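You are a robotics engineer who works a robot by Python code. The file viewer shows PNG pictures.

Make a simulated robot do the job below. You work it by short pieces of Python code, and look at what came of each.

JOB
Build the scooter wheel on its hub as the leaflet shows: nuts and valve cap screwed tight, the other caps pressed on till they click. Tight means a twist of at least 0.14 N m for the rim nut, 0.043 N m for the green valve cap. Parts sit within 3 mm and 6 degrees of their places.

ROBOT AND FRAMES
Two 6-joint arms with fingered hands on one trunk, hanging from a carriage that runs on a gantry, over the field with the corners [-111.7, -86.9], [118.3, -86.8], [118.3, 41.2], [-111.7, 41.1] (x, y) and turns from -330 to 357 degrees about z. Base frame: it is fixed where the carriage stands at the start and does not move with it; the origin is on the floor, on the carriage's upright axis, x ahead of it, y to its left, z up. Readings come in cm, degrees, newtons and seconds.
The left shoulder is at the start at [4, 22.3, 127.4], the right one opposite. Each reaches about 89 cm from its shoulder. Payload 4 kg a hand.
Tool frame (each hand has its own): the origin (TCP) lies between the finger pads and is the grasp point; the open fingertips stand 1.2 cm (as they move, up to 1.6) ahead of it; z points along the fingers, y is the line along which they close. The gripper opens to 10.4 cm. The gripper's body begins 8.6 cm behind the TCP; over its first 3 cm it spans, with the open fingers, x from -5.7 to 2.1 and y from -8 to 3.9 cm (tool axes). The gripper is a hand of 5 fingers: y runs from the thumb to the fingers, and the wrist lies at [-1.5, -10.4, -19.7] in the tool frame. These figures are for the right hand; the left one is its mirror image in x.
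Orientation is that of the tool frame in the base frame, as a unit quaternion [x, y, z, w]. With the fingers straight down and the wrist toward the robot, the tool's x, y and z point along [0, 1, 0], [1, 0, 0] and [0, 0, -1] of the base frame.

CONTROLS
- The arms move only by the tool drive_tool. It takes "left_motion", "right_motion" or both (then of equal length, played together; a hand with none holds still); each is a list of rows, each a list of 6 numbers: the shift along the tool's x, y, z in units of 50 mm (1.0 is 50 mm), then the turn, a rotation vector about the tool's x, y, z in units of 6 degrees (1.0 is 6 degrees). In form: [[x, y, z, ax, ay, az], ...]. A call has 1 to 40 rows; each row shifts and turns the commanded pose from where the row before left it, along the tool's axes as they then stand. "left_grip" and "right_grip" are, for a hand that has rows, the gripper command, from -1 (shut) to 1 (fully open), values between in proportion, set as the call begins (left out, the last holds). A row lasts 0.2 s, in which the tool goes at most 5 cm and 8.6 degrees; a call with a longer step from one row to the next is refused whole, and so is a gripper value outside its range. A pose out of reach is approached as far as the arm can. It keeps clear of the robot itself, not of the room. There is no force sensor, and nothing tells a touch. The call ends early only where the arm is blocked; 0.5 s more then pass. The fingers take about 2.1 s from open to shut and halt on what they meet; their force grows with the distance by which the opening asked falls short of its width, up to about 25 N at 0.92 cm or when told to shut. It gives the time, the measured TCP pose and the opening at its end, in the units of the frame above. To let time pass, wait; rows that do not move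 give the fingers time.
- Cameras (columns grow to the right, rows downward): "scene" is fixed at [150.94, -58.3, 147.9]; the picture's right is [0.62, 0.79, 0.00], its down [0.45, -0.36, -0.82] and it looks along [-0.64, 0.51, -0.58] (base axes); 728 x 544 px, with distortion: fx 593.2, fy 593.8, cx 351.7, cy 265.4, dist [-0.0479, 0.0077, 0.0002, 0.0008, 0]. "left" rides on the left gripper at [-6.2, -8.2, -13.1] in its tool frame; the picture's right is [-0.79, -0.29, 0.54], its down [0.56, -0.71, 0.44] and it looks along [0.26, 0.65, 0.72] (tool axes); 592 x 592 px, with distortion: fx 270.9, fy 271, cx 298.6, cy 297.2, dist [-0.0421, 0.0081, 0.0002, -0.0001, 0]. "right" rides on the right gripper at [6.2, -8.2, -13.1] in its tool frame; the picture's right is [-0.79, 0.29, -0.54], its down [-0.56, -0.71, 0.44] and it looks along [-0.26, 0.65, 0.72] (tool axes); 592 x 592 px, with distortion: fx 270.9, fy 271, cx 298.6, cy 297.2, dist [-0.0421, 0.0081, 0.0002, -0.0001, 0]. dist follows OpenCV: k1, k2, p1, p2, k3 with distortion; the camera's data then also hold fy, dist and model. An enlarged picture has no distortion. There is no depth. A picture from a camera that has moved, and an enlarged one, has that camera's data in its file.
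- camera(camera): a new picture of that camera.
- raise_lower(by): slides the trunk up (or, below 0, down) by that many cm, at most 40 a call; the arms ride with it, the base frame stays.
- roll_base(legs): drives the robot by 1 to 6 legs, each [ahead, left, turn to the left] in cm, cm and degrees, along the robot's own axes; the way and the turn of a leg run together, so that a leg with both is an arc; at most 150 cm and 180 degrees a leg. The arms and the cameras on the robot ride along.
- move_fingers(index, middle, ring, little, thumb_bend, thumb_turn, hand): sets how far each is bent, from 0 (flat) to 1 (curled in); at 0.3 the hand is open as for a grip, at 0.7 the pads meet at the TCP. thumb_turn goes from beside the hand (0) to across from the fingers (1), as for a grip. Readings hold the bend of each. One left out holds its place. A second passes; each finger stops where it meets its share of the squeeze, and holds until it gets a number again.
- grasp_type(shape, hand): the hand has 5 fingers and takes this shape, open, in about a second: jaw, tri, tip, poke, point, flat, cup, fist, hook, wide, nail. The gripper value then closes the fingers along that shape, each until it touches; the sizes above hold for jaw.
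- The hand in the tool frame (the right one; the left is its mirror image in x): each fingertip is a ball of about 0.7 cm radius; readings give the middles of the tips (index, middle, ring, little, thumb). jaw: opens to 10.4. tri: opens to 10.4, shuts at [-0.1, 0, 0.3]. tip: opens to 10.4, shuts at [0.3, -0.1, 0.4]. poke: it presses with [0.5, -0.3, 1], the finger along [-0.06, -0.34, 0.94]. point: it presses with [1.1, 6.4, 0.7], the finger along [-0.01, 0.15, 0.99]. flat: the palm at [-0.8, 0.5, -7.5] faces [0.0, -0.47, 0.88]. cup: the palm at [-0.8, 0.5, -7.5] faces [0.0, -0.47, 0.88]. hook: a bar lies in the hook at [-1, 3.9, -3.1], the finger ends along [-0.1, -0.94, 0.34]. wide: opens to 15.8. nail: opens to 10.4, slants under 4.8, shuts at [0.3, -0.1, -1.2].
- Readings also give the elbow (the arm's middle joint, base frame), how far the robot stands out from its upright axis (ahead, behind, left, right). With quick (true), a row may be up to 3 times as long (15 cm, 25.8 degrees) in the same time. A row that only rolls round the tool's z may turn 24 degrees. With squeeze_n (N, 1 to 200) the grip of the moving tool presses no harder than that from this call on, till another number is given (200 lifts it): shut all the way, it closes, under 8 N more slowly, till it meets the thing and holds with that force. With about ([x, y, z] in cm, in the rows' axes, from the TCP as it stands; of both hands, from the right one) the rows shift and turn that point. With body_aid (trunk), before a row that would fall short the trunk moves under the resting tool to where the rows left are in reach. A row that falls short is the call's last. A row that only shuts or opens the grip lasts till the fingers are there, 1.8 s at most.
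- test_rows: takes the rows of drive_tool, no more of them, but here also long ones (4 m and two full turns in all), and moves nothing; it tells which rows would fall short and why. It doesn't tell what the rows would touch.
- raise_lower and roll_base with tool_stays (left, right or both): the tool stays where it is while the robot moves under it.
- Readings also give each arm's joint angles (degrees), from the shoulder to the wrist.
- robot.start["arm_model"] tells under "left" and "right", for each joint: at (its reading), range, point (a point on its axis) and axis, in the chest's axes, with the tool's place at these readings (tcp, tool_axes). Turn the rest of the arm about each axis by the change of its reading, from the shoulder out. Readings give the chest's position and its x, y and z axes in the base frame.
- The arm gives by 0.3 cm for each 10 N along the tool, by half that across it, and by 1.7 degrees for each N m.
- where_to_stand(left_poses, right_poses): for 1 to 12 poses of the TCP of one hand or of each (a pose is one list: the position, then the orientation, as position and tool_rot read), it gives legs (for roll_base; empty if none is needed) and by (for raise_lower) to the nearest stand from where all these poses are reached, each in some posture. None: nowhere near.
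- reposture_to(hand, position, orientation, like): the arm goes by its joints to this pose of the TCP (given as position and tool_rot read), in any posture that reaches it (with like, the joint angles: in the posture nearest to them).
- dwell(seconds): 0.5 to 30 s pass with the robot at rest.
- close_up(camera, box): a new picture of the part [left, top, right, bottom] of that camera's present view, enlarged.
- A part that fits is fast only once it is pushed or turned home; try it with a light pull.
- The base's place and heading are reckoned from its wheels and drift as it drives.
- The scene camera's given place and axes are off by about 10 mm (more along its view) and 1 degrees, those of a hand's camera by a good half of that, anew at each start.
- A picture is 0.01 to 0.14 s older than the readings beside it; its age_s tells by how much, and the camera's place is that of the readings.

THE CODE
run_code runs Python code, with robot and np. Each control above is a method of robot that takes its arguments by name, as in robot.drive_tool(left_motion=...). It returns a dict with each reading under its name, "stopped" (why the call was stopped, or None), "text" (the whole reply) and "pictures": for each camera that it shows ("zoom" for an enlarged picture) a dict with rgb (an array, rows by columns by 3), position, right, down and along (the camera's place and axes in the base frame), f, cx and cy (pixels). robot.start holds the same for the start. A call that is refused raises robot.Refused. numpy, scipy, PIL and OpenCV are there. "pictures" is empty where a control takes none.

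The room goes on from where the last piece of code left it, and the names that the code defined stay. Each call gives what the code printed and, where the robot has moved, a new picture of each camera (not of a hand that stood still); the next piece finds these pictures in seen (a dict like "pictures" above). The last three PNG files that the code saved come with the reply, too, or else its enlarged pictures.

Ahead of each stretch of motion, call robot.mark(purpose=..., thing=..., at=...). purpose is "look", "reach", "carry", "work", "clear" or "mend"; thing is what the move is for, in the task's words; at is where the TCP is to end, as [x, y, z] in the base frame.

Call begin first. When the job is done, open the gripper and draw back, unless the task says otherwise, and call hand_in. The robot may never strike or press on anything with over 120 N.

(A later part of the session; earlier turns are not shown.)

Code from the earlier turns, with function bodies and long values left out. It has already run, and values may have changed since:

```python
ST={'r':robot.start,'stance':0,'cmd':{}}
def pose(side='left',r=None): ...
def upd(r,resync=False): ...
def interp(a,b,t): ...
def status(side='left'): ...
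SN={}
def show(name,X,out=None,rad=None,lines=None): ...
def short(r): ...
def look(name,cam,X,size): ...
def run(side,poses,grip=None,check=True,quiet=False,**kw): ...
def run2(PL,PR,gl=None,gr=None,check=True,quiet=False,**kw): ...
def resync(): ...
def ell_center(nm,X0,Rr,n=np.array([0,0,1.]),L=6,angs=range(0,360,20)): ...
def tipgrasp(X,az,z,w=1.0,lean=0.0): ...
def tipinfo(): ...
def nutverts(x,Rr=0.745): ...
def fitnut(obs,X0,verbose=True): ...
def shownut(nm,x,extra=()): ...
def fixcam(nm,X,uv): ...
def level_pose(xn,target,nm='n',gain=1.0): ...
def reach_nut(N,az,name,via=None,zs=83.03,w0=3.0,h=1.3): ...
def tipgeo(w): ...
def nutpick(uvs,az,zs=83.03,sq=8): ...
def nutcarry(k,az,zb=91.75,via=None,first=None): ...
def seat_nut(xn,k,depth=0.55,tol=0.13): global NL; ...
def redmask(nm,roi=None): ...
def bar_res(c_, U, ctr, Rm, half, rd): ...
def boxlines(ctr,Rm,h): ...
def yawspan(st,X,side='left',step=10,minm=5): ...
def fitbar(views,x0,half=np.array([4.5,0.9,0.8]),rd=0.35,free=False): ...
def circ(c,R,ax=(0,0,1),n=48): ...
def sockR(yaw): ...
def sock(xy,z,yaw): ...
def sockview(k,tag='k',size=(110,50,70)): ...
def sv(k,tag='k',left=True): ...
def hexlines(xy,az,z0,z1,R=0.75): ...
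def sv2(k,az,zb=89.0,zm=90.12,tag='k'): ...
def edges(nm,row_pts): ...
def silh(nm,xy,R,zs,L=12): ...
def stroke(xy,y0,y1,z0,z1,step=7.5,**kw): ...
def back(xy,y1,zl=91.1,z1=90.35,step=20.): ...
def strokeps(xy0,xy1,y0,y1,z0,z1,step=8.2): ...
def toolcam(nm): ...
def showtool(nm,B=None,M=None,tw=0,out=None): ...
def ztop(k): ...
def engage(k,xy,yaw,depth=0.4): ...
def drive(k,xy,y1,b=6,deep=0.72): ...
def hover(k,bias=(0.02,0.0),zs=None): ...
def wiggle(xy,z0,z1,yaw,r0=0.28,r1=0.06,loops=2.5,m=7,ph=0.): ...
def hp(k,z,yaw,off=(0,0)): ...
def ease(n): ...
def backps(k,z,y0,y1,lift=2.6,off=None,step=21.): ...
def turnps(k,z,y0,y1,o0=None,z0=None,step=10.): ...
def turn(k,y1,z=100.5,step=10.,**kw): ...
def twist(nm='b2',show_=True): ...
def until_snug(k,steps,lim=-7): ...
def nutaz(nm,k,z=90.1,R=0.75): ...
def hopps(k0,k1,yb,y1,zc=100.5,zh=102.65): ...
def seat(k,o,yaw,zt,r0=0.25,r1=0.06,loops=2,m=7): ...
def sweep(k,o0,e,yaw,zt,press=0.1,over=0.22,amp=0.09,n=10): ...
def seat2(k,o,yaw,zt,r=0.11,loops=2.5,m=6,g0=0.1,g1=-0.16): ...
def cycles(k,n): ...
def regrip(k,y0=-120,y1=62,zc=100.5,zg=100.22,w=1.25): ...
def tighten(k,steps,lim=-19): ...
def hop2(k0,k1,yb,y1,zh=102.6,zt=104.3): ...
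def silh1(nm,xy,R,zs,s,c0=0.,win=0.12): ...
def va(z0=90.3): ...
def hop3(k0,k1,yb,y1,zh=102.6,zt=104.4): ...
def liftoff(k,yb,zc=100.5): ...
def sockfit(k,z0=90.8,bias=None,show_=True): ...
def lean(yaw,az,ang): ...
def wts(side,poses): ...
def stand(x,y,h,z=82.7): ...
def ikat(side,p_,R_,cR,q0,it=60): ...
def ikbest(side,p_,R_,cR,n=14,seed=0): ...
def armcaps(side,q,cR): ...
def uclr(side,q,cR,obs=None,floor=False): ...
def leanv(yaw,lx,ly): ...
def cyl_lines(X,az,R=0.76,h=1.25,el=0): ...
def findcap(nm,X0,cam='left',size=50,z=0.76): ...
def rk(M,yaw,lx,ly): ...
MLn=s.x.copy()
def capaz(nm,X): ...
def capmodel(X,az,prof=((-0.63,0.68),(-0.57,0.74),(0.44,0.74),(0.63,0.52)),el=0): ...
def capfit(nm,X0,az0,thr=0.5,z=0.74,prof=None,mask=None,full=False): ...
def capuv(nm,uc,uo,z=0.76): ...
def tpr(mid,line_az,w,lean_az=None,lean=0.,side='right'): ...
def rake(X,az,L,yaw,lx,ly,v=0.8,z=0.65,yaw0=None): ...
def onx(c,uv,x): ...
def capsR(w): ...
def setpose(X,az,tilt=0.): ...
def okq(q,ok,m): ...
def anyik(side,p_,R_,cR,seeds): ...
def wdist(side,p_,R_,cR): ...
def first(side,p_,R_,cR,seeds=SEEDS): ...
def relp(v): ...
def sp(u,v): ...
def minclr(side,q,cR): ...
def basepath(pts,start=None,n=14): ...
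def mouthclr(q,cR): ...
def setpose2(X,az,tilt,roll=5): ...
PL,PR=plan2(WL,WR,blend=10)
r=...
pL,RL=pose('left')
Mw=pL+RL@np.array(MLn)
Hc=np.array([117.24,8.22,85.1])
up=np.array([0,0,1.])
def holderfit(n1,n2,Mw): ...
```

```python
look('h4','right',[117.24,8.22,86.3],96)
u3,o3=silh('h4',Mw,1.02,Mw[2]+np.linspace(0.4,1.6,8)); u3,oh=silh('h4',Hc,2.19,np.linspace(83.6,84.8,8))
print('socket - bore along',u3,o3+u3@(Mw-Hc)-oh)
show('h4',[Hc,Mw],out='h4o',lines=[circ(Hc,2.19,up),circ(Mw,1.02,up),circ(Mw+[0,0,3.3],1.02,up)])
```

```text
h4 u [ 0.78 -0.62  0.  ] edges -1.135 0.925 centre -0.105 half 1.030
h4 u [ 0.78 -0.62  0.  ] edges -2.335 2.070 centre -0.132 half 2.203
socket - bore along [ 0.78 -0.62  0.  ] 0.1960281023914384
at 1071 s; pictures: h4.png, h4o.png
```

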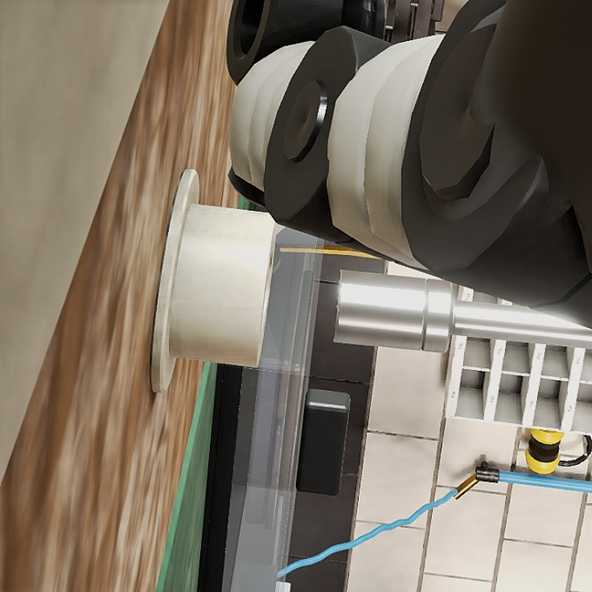

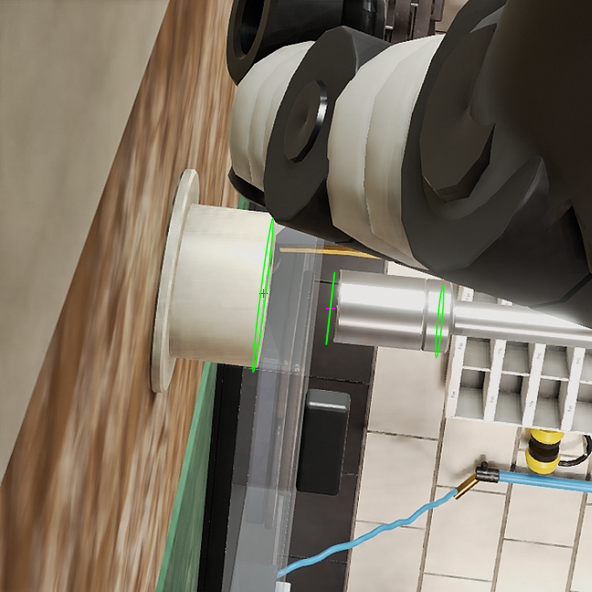

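```python
robot.mark(purpose='carry',thing='T-handle',at=[117.17,8.5,94.35])
c_=ST['cmd']['left']; g_=(c_[0]+[-0.105,0.183,-1.8],c_[1])
run('left',[interp(c_,g_,t) for t in (0.4,0.8,1.0)])
pL,RL=pose('left'); Mw=pL+RL@np.array(MLn)+[0,0,0.13]; print(Mw)
def holderfit3():
    look('h1','scene',[117.24,8.22,86.0],90); look('h2','left',[117.24,8.22,85.5],90); look('h4','right',[117.24,8.22,86.3],96)
    H1,e1=ell_center('h1',Hc,2.19,L=8,angs=range(180,400,15)); H2,e2=ell_center('h2',Hc,2.19,L=8,angs=range(-100,120,12)); print('holder',H1.round(3),e1,H2.round(3),e2)
    zs=Mw[2]+np.linspace(0.5,1.6,8)
    u1,o1=silh('h1',Mw,1.02,zs); u2,o2=silh('h2',Mw,1.02,zs); u3,o3=silh('h4',Mw,1.02,zs); u3,oh=silh('h4',Hc,2.19,np.linspace(83.6,84.8,8))
    b=[o1+u1@(Mw-H1),o2+u2@(Mw-H2),o3+u3@(Mw-Hc)-oh]; d=np.linalg.lstsq(np.array([u1[:2],u2[:2],u3[:2]]),b,rcond=None)[0]; print('socket - bore',d.round(3),np.round(b,3)); return d
d=holderfit3()
```

```text
left t 1072.5 pos [117.21   8.33  97.12] yaw 90.0 dev [ 0.04 -0.17 -0.08] rot dev [-0.11 -0.11  0.01] w 1.0 q [ 36.  -8.   0.  54. -43. -96.  99.] chest z 142.19
[117.27   8.09  85.37]
holder [117.26   8.25  85.1 ] 0.2374044661490429 [117.26   8.2   85.1 ] 0.27958409848988786
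h1 u [0.9  0.44 0.  ] edges -1.005 1.010 centre 0.003 half 1.007
h2 u [0.83 0.55 0.  ] edges -1.045 1.000 centre -0.022 half 1.022
h4 u [ 0.78 -0.62  0.  ] edges -0.840 0.840 centre 0.000 half 0.840
h4 u [ 0.78 -0.62  0.  ] edges -2.345 2.060 centre -0.142 half 2.202
socket - bore [ 0.09 -0.29] [-0.06 -0.08  0.25]
at 1072 s; pictures: scene, left, h1.png, h2.png, h4.png
```

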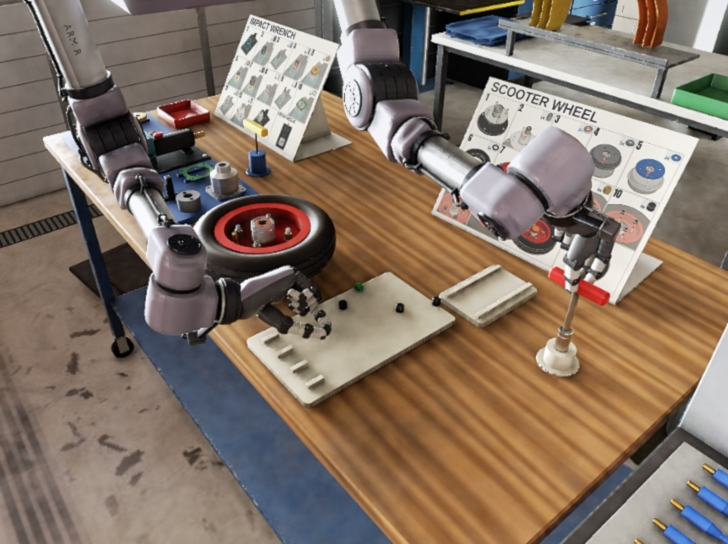

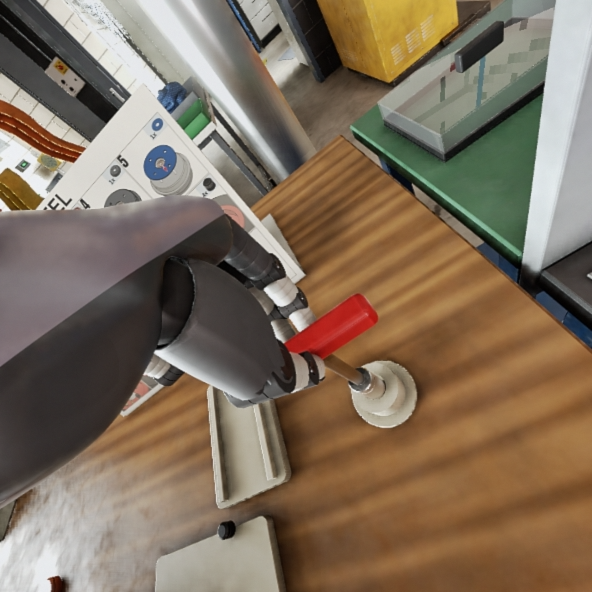

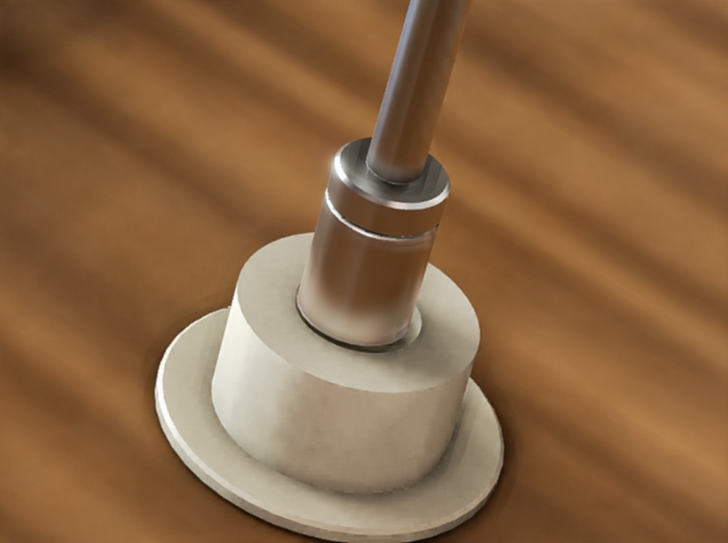

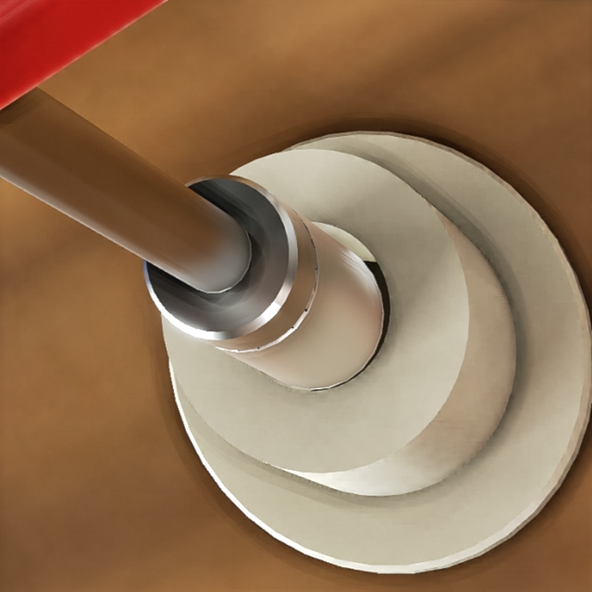

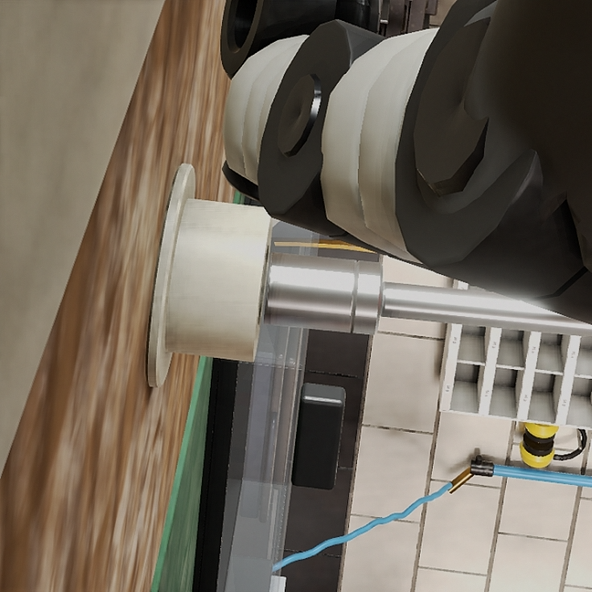

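```python
c_=ST['cmd']['left']
run('left',[(c_[0]+[-0.02,0.17,0],c_[1])])
pL,RL=pose('left'); Mw=pL+RL@np.array(MLn)+[0,0,0.13]; print(Mw)
d=holderfit3()
```

```text
left t 1073.2 pos [117.09   8.66  97.26] yaw 90.0 dev [-0.06 -0.01  0.06] rot dev [-0.23 -0.11  0.01] w 1.22 q [ 36.  -8.   0.  54. -42. -96.  99.] chest z 142.19
[117.15   8.39  85.51]
holder [117.26   8.25  85.1 ] 0.2145192908717798 [117.23   8.28  85.1 ] 0.3300234404835348
h1 u [0.9  0.44 0.  ] edges -0.795 1.220 centre 0.213 half 1.007
h2 u [0.83 0.56 0.  ] edges -0.895 1.080 centre 0.093 half 0.987
h4 u [ 0.79 -0.62  0.  ] edges -1.185 0.950 centre -0.117 half 1.067
h4 u [ 0.79 -0.62  0.  ] edges -2.315 2.085 centre -0.115 half 2.200
socket - bore [-0.    0.27] [ 0.18  0.1  -0.18]
at 1073 s; pictures: scene, h1.png, h2.png, h4.png
```

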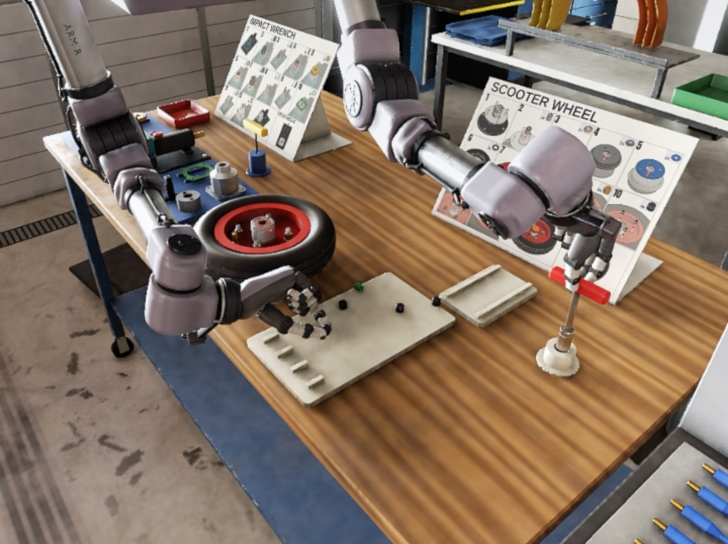

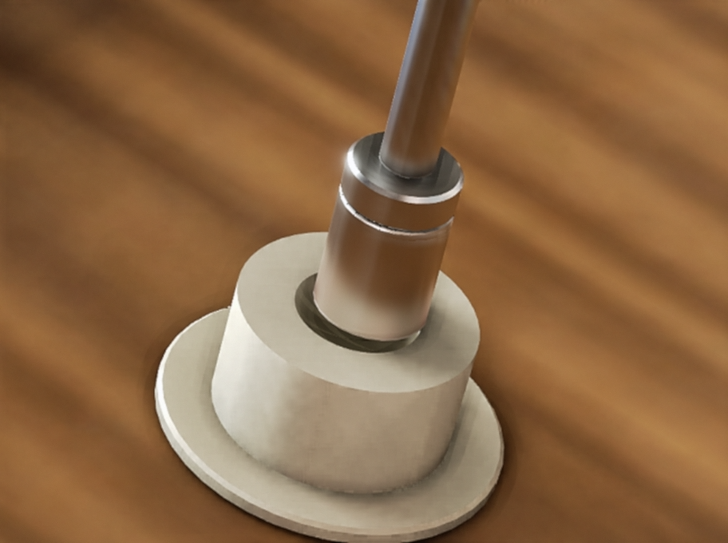

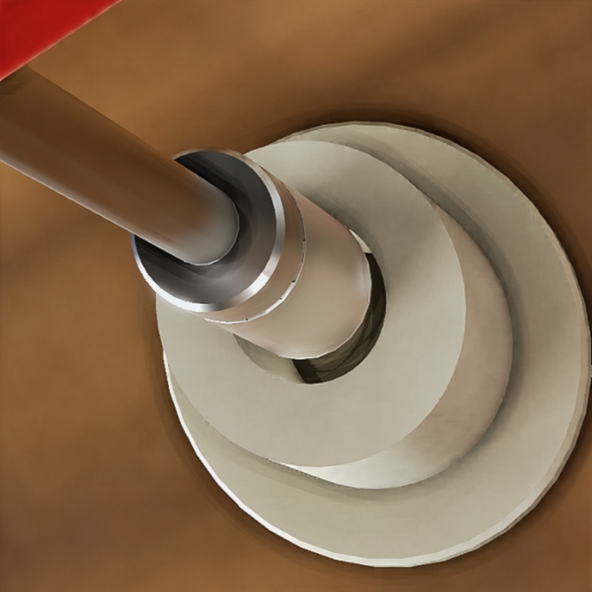

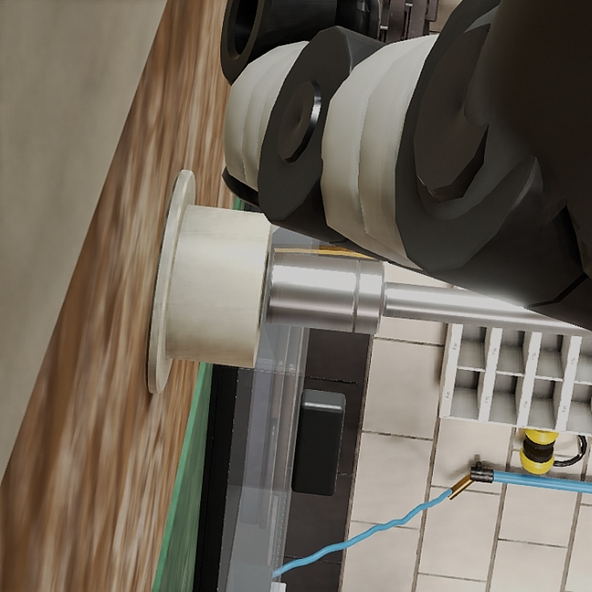

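```python
c_=ST['cmd']['left']
run('left',[(c_[0]+[0,-0.1*min(1,(i+1)/2),-0.13*(i+1)],c_[1]) for i in range(4)])
pL,RL=pose('left'); Mw=pL+RL@np.array(MLn)+[0,0,0.13]; print(Mw,ST['r']['left_fingertips'])
d=holderfit3()
```

```text
left t 1074.3 pos [117.26   8.61  97.03] yaw 90.0 dev [0.11 0.04 0.35] rot dev [-0.11 -0.23  0.01] w 1.11 q [ 36.  -8.   0.  54. -42. -96.  99.] chest z 142.19
[117.35   8.37  85.28] [[-0.63, 1.24, 0.37], [1.0, 1.18, 0.42], [2.66, -0.44, -6.57], [4.3, -0.72, -7.04], [0.16, -1.45, 0.38]]
holder [117.26   8.25  85.1 ] 0.2851704905394304 [117.18   8.29  85.1 ] 0.3777038066587006
h1 u [0.9  0.44 0.  ] edges -1.070 0.740 centre -0.165 half 0.905
h2 u [0.83 0.55 0.  ] edges -0.825 0.895 centre 0.035 half 0.860
h4 u [ 0.79 -0.62  0.  ] edges -1.030 1.110 centre 0.040 half 1.070
h4 u [ 0.79 -0.62  0.  ] edges -2.325 2.070 centre -0.127 half 2.197
socket - bore [ 0.14 -0.05] [-0.04  0.21  0.16]
at 1074 s; pictures: scene, h1.png, h2.png, h4.png
```

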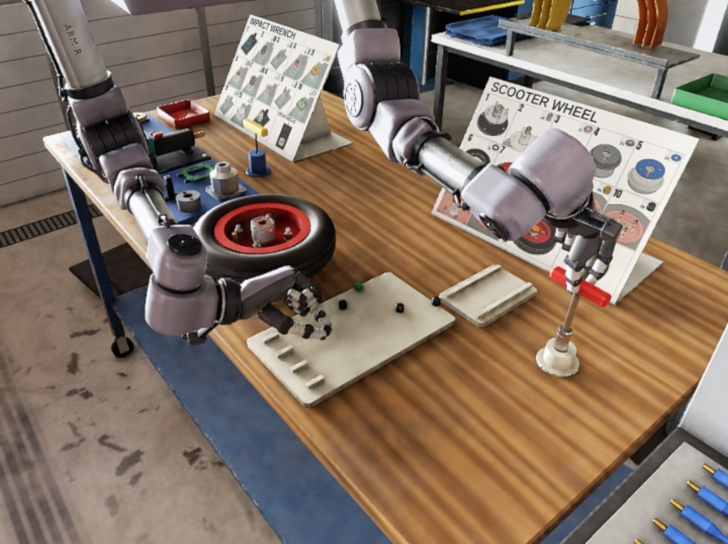

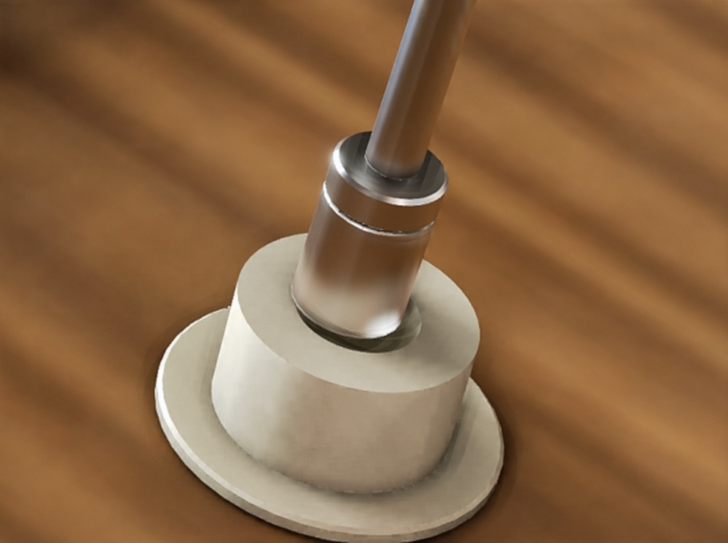

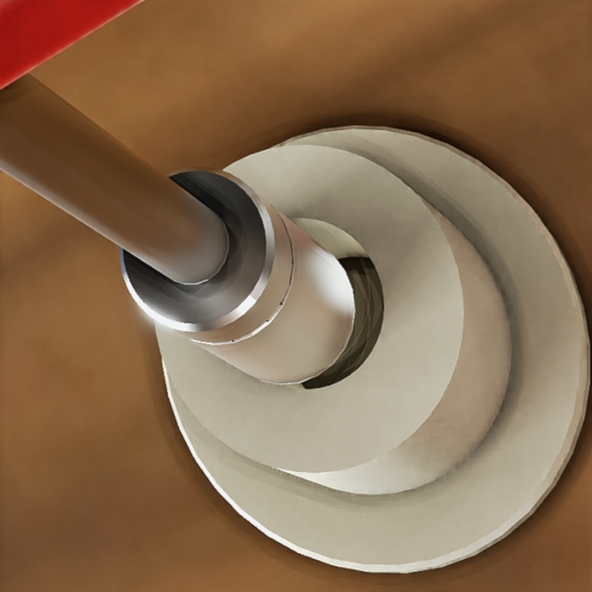

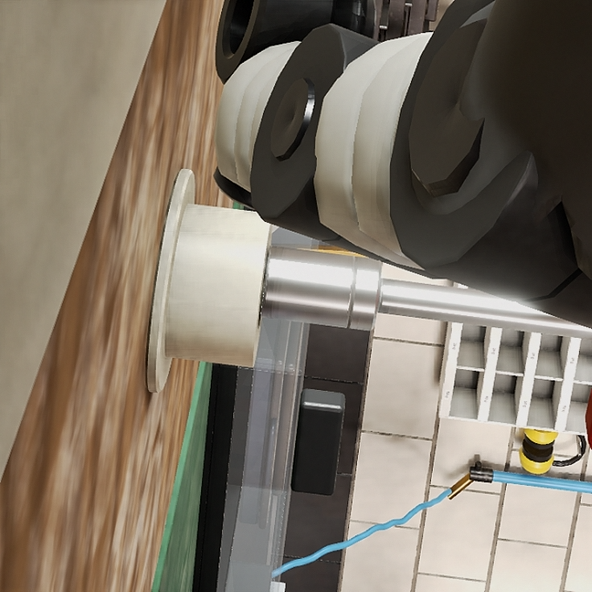

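```python
c_=ST['cmd']['left']
run('left',[(c_[0]+[0.1,-0.02,0.3],c_[1]),(c_[0]+[0.3,-0.05,0.42],c_[1])])
pL,RL=pose('left'); Mw=np.array([117.25,8.25,85.3]); print(Mw,ST['r']['left_fingertips'])
d=holderfit3()
```

```text
left t 1075.2 pos [117.44   8.53  97.14] yaw 90.0 dev [-0.01  0.01  0.04] rot dev [-0.11 -0.11  0.01] w 1.04 q [ 36.  -8.   0.  53. -42. -96.  99.] chest z 142.18
[117.25   8.25  85.3 ] [[-0.63, 1.24, 0.37], [1.0, 1.18, 0.42], [2.66, -0.44, -6.57], [4.3, -0.72, -7.04], [0.16, -1.45, 0.38]]
holder [117.26   8.25  85.1 ] 0.2356638666669799 [117.22   8.22  85.1 ] 0.304413249438701
h1 u [0.9  0.44 0.  ] edges -0.915 1.105 centre 0.095 half 1.010
h2 u [0.82 0.57 0.  ] edges -1.020 0.775 centre -0.122 half 0.897
h4 u [ 0.79 -0.62  0.  ] edges -1.100 0.960 centre -0.070 half 1.030
h4 u [ 0.79 -0.62  0.  ] edges -2.340 2.050 centre -0.145 half 2.195
socket - bore [ 0.04 -0.07] [ 0.08 -0.08  0.06]
at 1075 s; pictures: scene, h1.png, h2.png, h4.png
```

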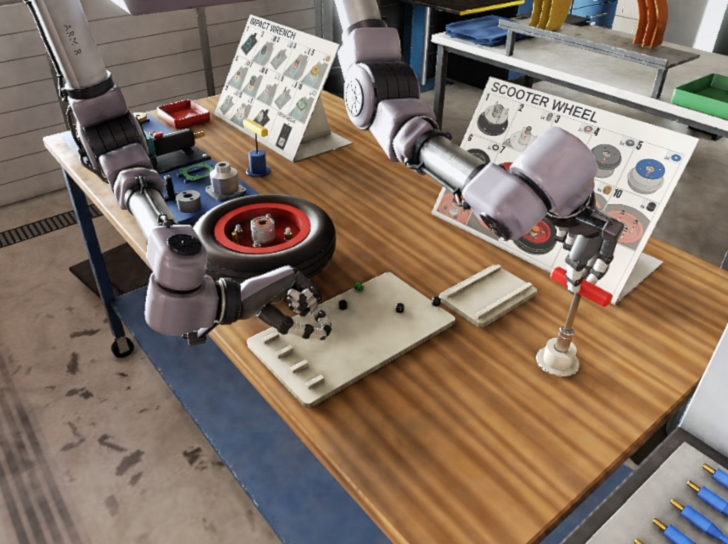

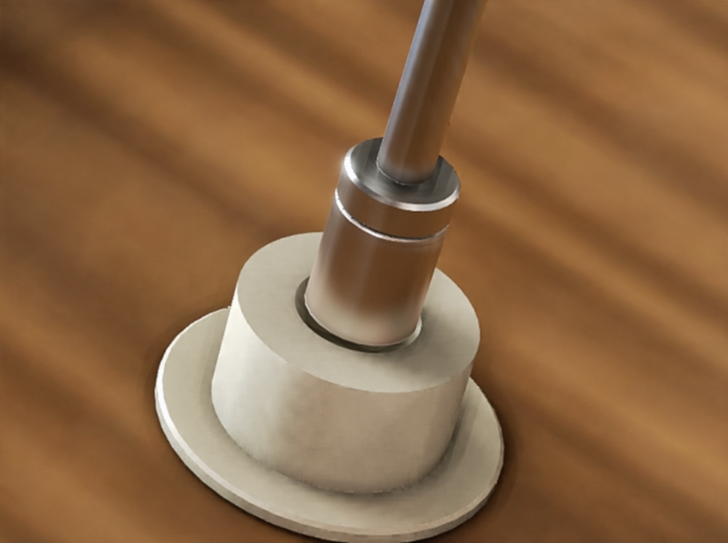

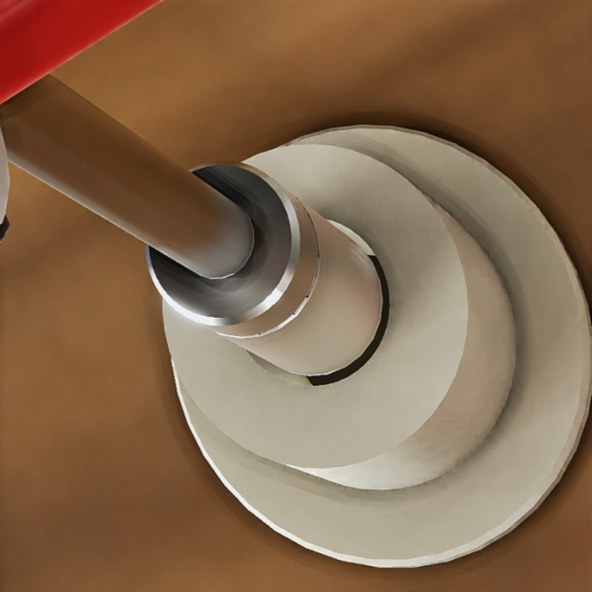

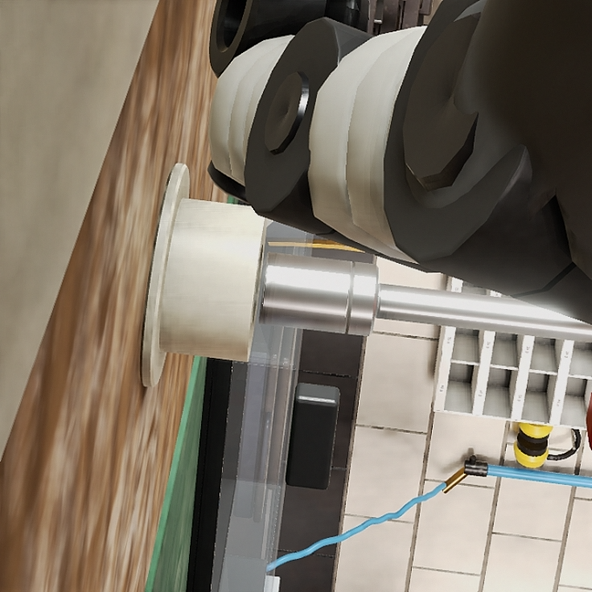

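```python
c_=ST['cmd']['left']
run('left',[(c_[0]+[-0.05,0,-0.2],c_[1]),(c_[0]+[-0.07,0,-0.5],c_[1])])
dz=pose('left')[0][2]-ST['cmd']['left'][0][2]
if dz<0.2:
    c_=ST['cmd']['left']; g_=(np.r_[c_[0][0]-0.1,c_[0][1],94.5],c_[1])
    run('left',[interp(c_,g_,t) for t in (0.25,0.55,0.85,1.0)])
print(ST['r']['left_fingertips'])
look('h1','scene',[117.24,8.22,89.0],150);look('h4','right',[117.24,8.22,88.3],120)
```

```text
left t 1076.1 pos [117.52   8.58  97.04] yaw 90.0 dev [0.14 0.06 0.44] rot dev [-0.11 -0.23  0.01] w 1.23 q [ 36.  -8.   0.  53. -42. -96. 100.] chest z 142.19
[[-0.63, 1.24, 0.37], [1.0, 1.18, 0.42], [2.66, -0.44, -6.57], [4.3, -0.72, -7.04], [-0.04, -1.49, 0.29]]
at 1076 s; pictures: scene, h1.png, h4.png
```

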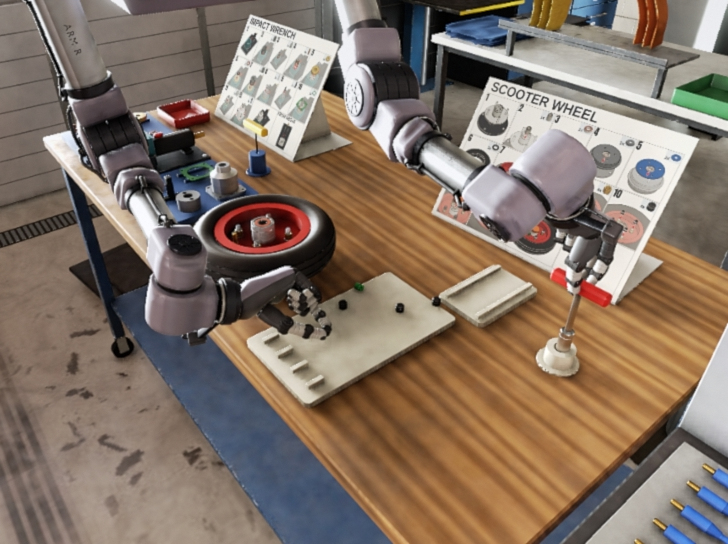

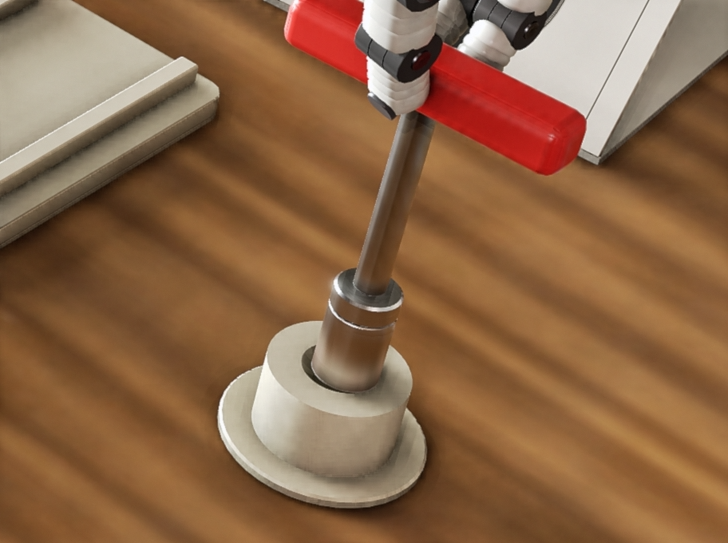

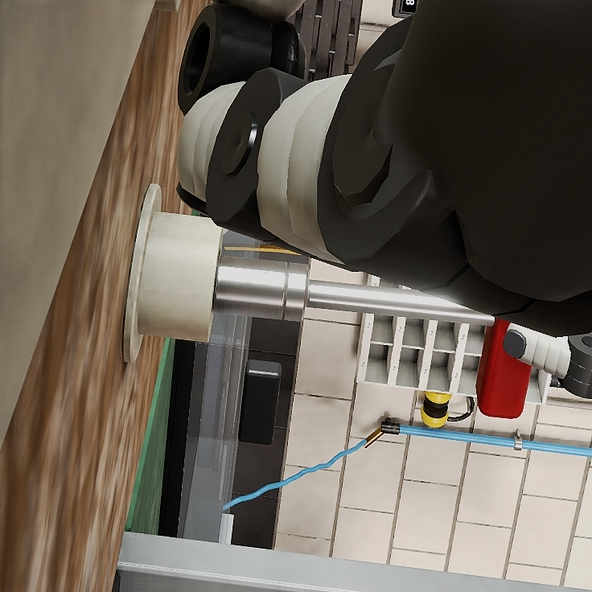

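```python
Mw=np.array([117.4,8.3,85.15]); d=holderfit3()
```

```text
holder [117.26   8.25  85.1 ] 0.23579412111664977 [117.31   8.26  85.1 ] 0.31105406230962857
h1 u [0.9  0.44 0.  ] edges -0.935 1.075 centre 0.070 half 1.005
h2 u [0.82 0.57 0.  ] edges -0.935 1.130 centre 0.098 half 1.032
h4 u [ 0.78 -0.62  0.  ] edges -0.750 0.930 centre 0.090 half 0.840
h4 u [ 0.79 -0.62  0.  ] edges -2.320 2.075 centre -0.122 half 2.197
socket - bore [ 0.29 -0.1 ] [0.21 0.19 0.29]
at 1076 s; pictures: h1.png, h2.png, h4.png
```

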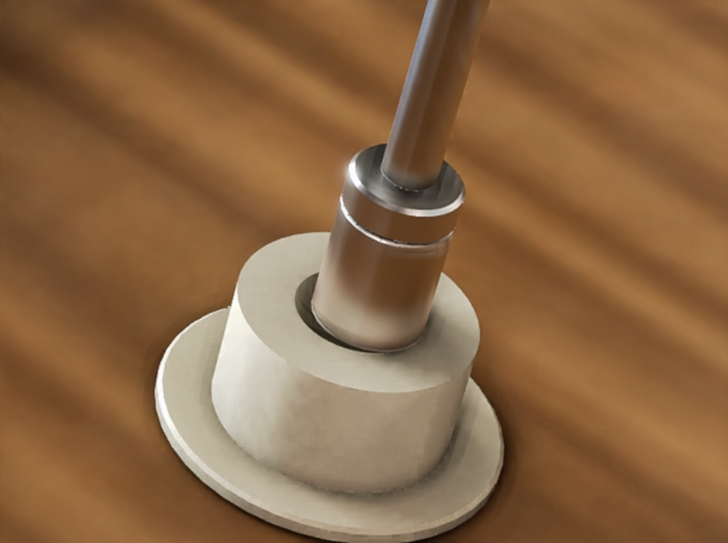

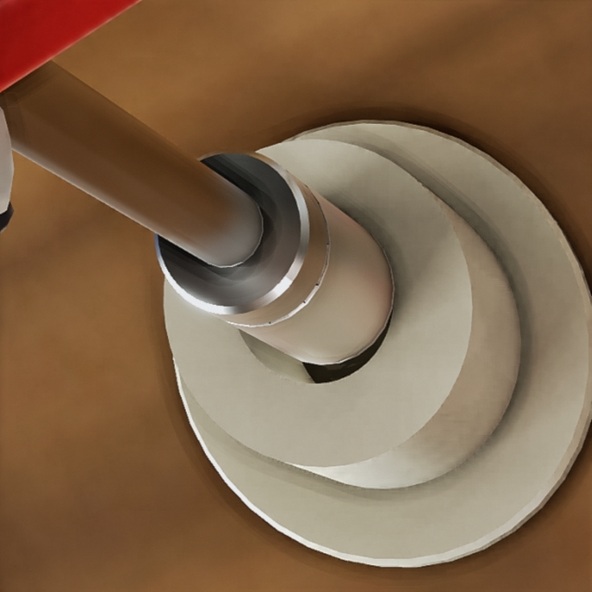

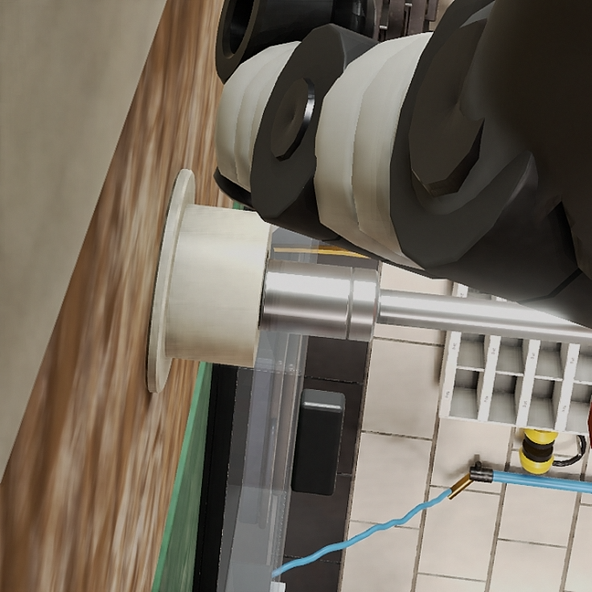

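```python
c_=ST['cmd']['left']
run('left',[(c_[0]+v,c_[1]) for v in np.array([(-0.06,0,0.14),(-0.15,0,0.18),(-0.24,0,0.18)])])
print(ST['r']['left_fingertips'])
Mw=np.array([117.25,8.25,85.15]); d=holderfit3()
```

```text
left t 1076.8 pos [117.46   8.65  97.  ] yaw 90.0 dev [0.32 0.13 0.22] rot dev [-0.11 -0.23  0.01] w 1.17 q [ 36.  -8.   0.  54. -42. -96.  99.] chest z 142.19
[[-0.63, 1.24, 0.37], [1.0, 1.18, 0.42], [2.66, -0.44, -6.57], [4.3, -0.72, -7.04], [-0.04, -1.49, 0.29]]
holder [117.26   8.25  85.1 ] 0.23107005919804877 [117.37   8.21  85.1 ] 0.5350899590314135
h1 u [0.9  0.44 0.  ] edges -0.785 1.220 centre 0.218 half 1.002
h2 u [0.82 0.57 0.  ] edges -0.775 1.250 centre 0.238 half 1.012
h4 u [ 0.79 -0.62  0.  ] edges -1.290 0.835 centre -0.227 half 1.062
h4 u [ 0.79 -0.62  0.  ] edges -2.305 2.090 centre -0.107 half 2.197
socket - bore [0.05 0.27] [ 0.2   0.16 -0.13]
at 1077 s; pictures: scene, h1.png, h2.png, h4.png
```

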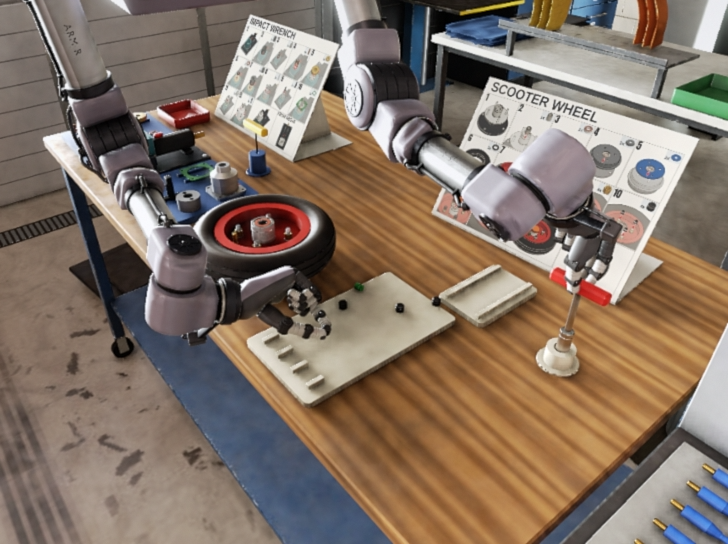

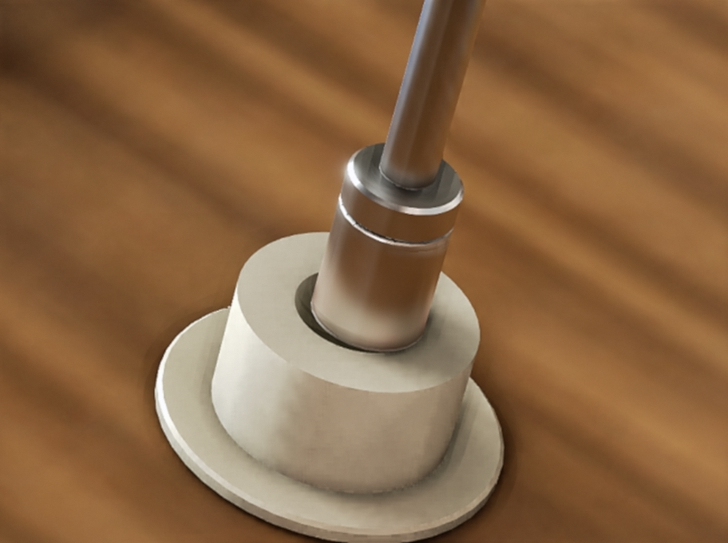

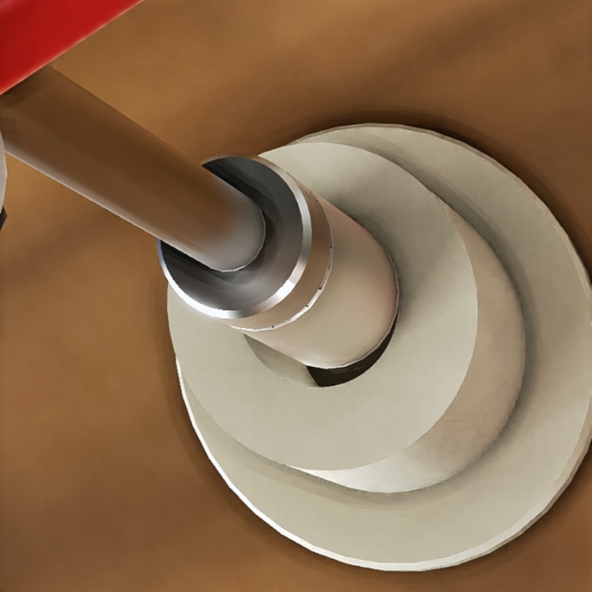

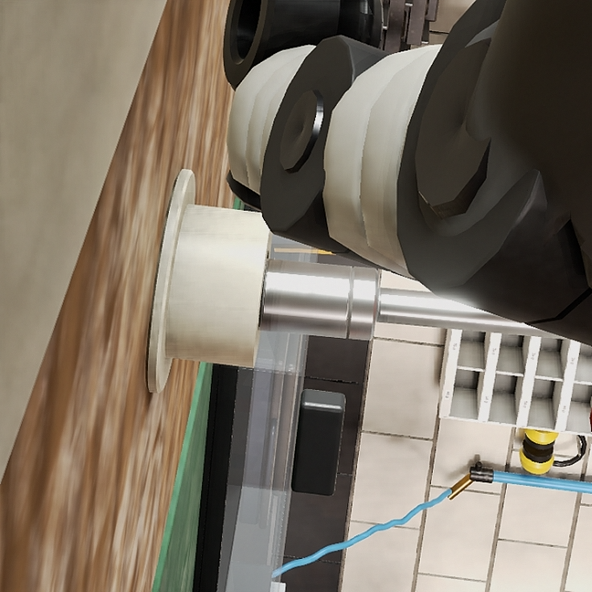

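```python
c_=ST['cmd']['left']
run('left',[(c_[0]+v,c_[1]) for v in np.array([(0.0,-0.0,0.1),(0.0,0.0,0.17)])])
print(ST['r']['left_fingertips'])
Mw=np.array([117.25,8.25,85.15]); d=holderfit3()
```

```text
left t 1077.5 pos [117.23   8.56  96.99] yaw 90.0 dev [0.09 0.04 0.04] rot dev [-0.11 -0.11  0.01] w 1.16 q [ 36.  -8.   0.  54. -42. -96.  99.] chest z 142.18
[[-0.63, 1.24, 0.37], [1.0, 1.18, 0.42], [2.66, -0.44, -6.57], [4.3, -0.72, -7.04], [-0.04, -1.49, 0.29]]
holder [117.26   8.25  85.1 ] 0.23740446448441663 [117.24   8.29  85.1 ] 0.2939397393704755
h1 u [0.9  0.44 0.  ] edges -0.835 1.160 centre 0.163 half 0.997
h2 u [0.83 0.56 0.  ] edges -1.265 0.775 centre -0.245 half 1.020
h4 u [ 0.79 -0.62  0.  ] edges -0.815 0.870 centre 0.028 half 0.842
h4 u [ 0.78 -0.62  0.  ] edges -2.315 2.080 centre -0.117 half 2.197
socket - bore [ 0.05 -0.2 ] [ 0.15 -0.26  0.13]
at 1078 s; pictures: scene, h1.png, h2.png, h4.png
```

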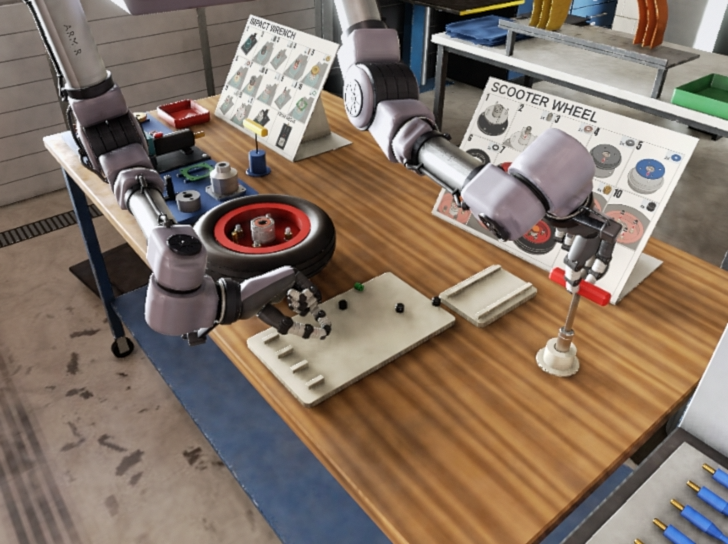

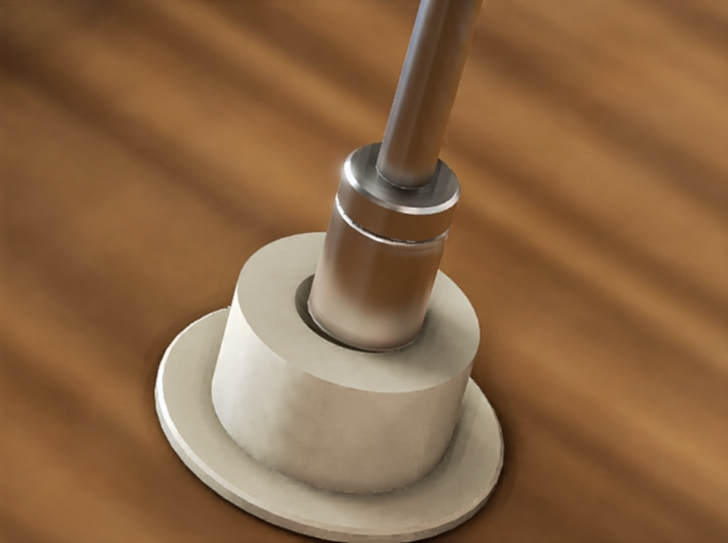

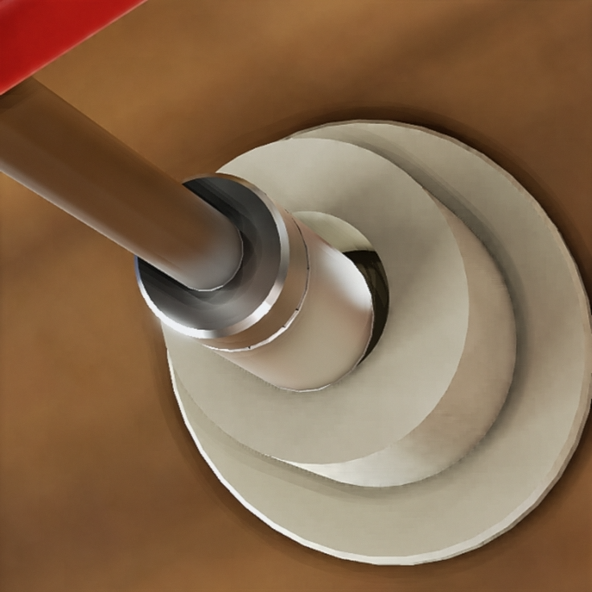

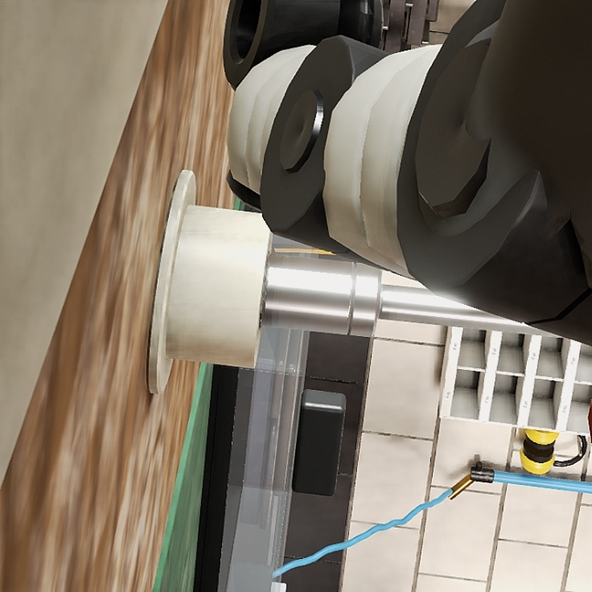

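```python
import io,contextlib
zs=Mw[2]+np.linspace(0.5,1.6,8)
for i in range(5):
    for nm,cam in (('h1','scene'),('h2','left')):
        look(nm,cam,[117.24,8.22,85.8],90); silh(nm,Mw,1.02,zs)
print(SN['h1'].keys())
```

```text
h1 u [0.9  0.44 0.  ] edges -0.840 1.160 centre 0.160 half 1.000
h2 u [0.83 0.56 0.  ] edges -1.265 0.770 centre -0.247 half 1.018
h1 u [0.9  0.44 0.  ] edges -0.840 1.160 centre 0.160 half 1.000
h2 u [0.83 0.56 0.  ] edges -1.265 0.770 centre -0.247 half 1.018
h1 u [0.9  0.44 0.  ] edges -0.840 1.160 centre 0.160 half 1.000
h2 u [0.83 0.56 0.  ] edges -1.265 0.770 centre -0.247 half 1.018
h1 u [0.9  0.44 0.  ] edges -0.840 1.160 centre 0.160 half 1.000
h2 u [0.83 0.56 0.  ] edges -1.265 0.770 centre -0.247 half 1.018
h1 u [0.9  0.44 0.  ] edges -0.840 1.160 centre 0.160 half 1.000
h2 u [0.83 0.56 0.  ] edges -1.265 0.770 centre -0.247 half 1.018
dict_keys(['position', 'right', 'down', 'along', 'f', 'cx', 'cy', 'age_s', 'rgb', 'cam', 'stance', 'key', 'r', '_R'])
at 1078 s; pictures: h1.png, h2.png
```

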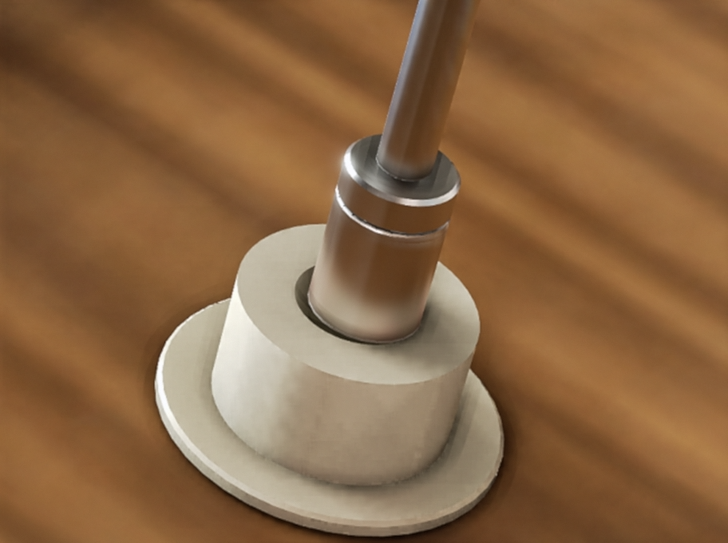

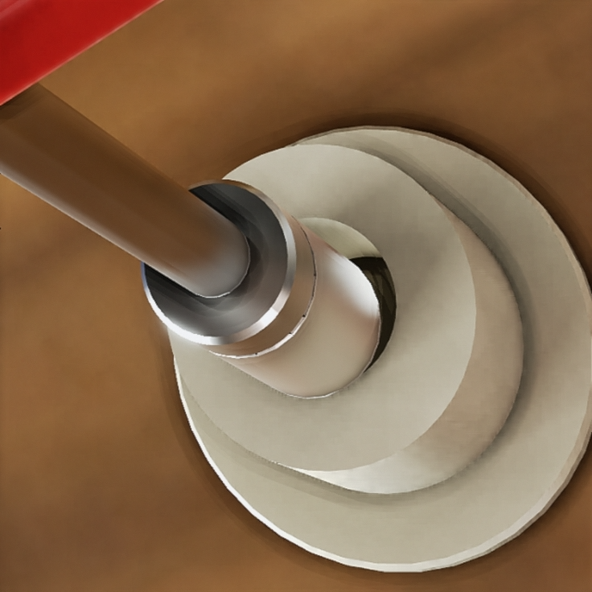

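```python
c_=ST['cmd']['left']
run('left',[(c_[0]+[-0.02*min(i+1,3),0.02*min(i+1,3),-0.05*(i+1)],c_[1]) for i in range(7)])
dz=pose('left')[0][2]-ST['cmd']['left'][0][2]
if dz<0.15:
    c_=ST['cmd']['left']; run('left',[(c_[0]+[0,0,-t],c_[1]) for t in (0.2,0.45)])
    dz=pose('left')[0][2]-ST['cmd']['left'][0][2]
    if dz<0.2:
        c_=ST['cmd']['left']; g_=(np.r_[c_[0][0]+0.1,c_[0][1]-0.05,94.5],c_[1]); run('left',[interp(c_,g_,t) for t in (0.3,0.65,1.0)])
print(ST['r']['left_fingertips'])
look('h1','scene',[117.24,8.22,86.0],90); look('h2','left',[117.24,8.22,85.5],90); look('h4','right',[117.24,8.22,88.3],120)
```

```text
left t 1079.0 pos [117.27   8.58  97.02] yaw 90.0 dev [ 0.19 -0.    0.42] rot dev [-0.11 -0.23  0.01] w 1.13 q [ 36.  -8.   0.  54. -42. -96.  99.] chest z 142.19
[[-0.63, 1.24, 0.37], [1.0, 1.18, 0.42], [2.66, -0.44, -6.57], [4.3, -0.72, -7.04], [0.13, -1.46, 0.29]]
at 1079 s; pictures: scene, h1.png, h2.png, h4.png
```

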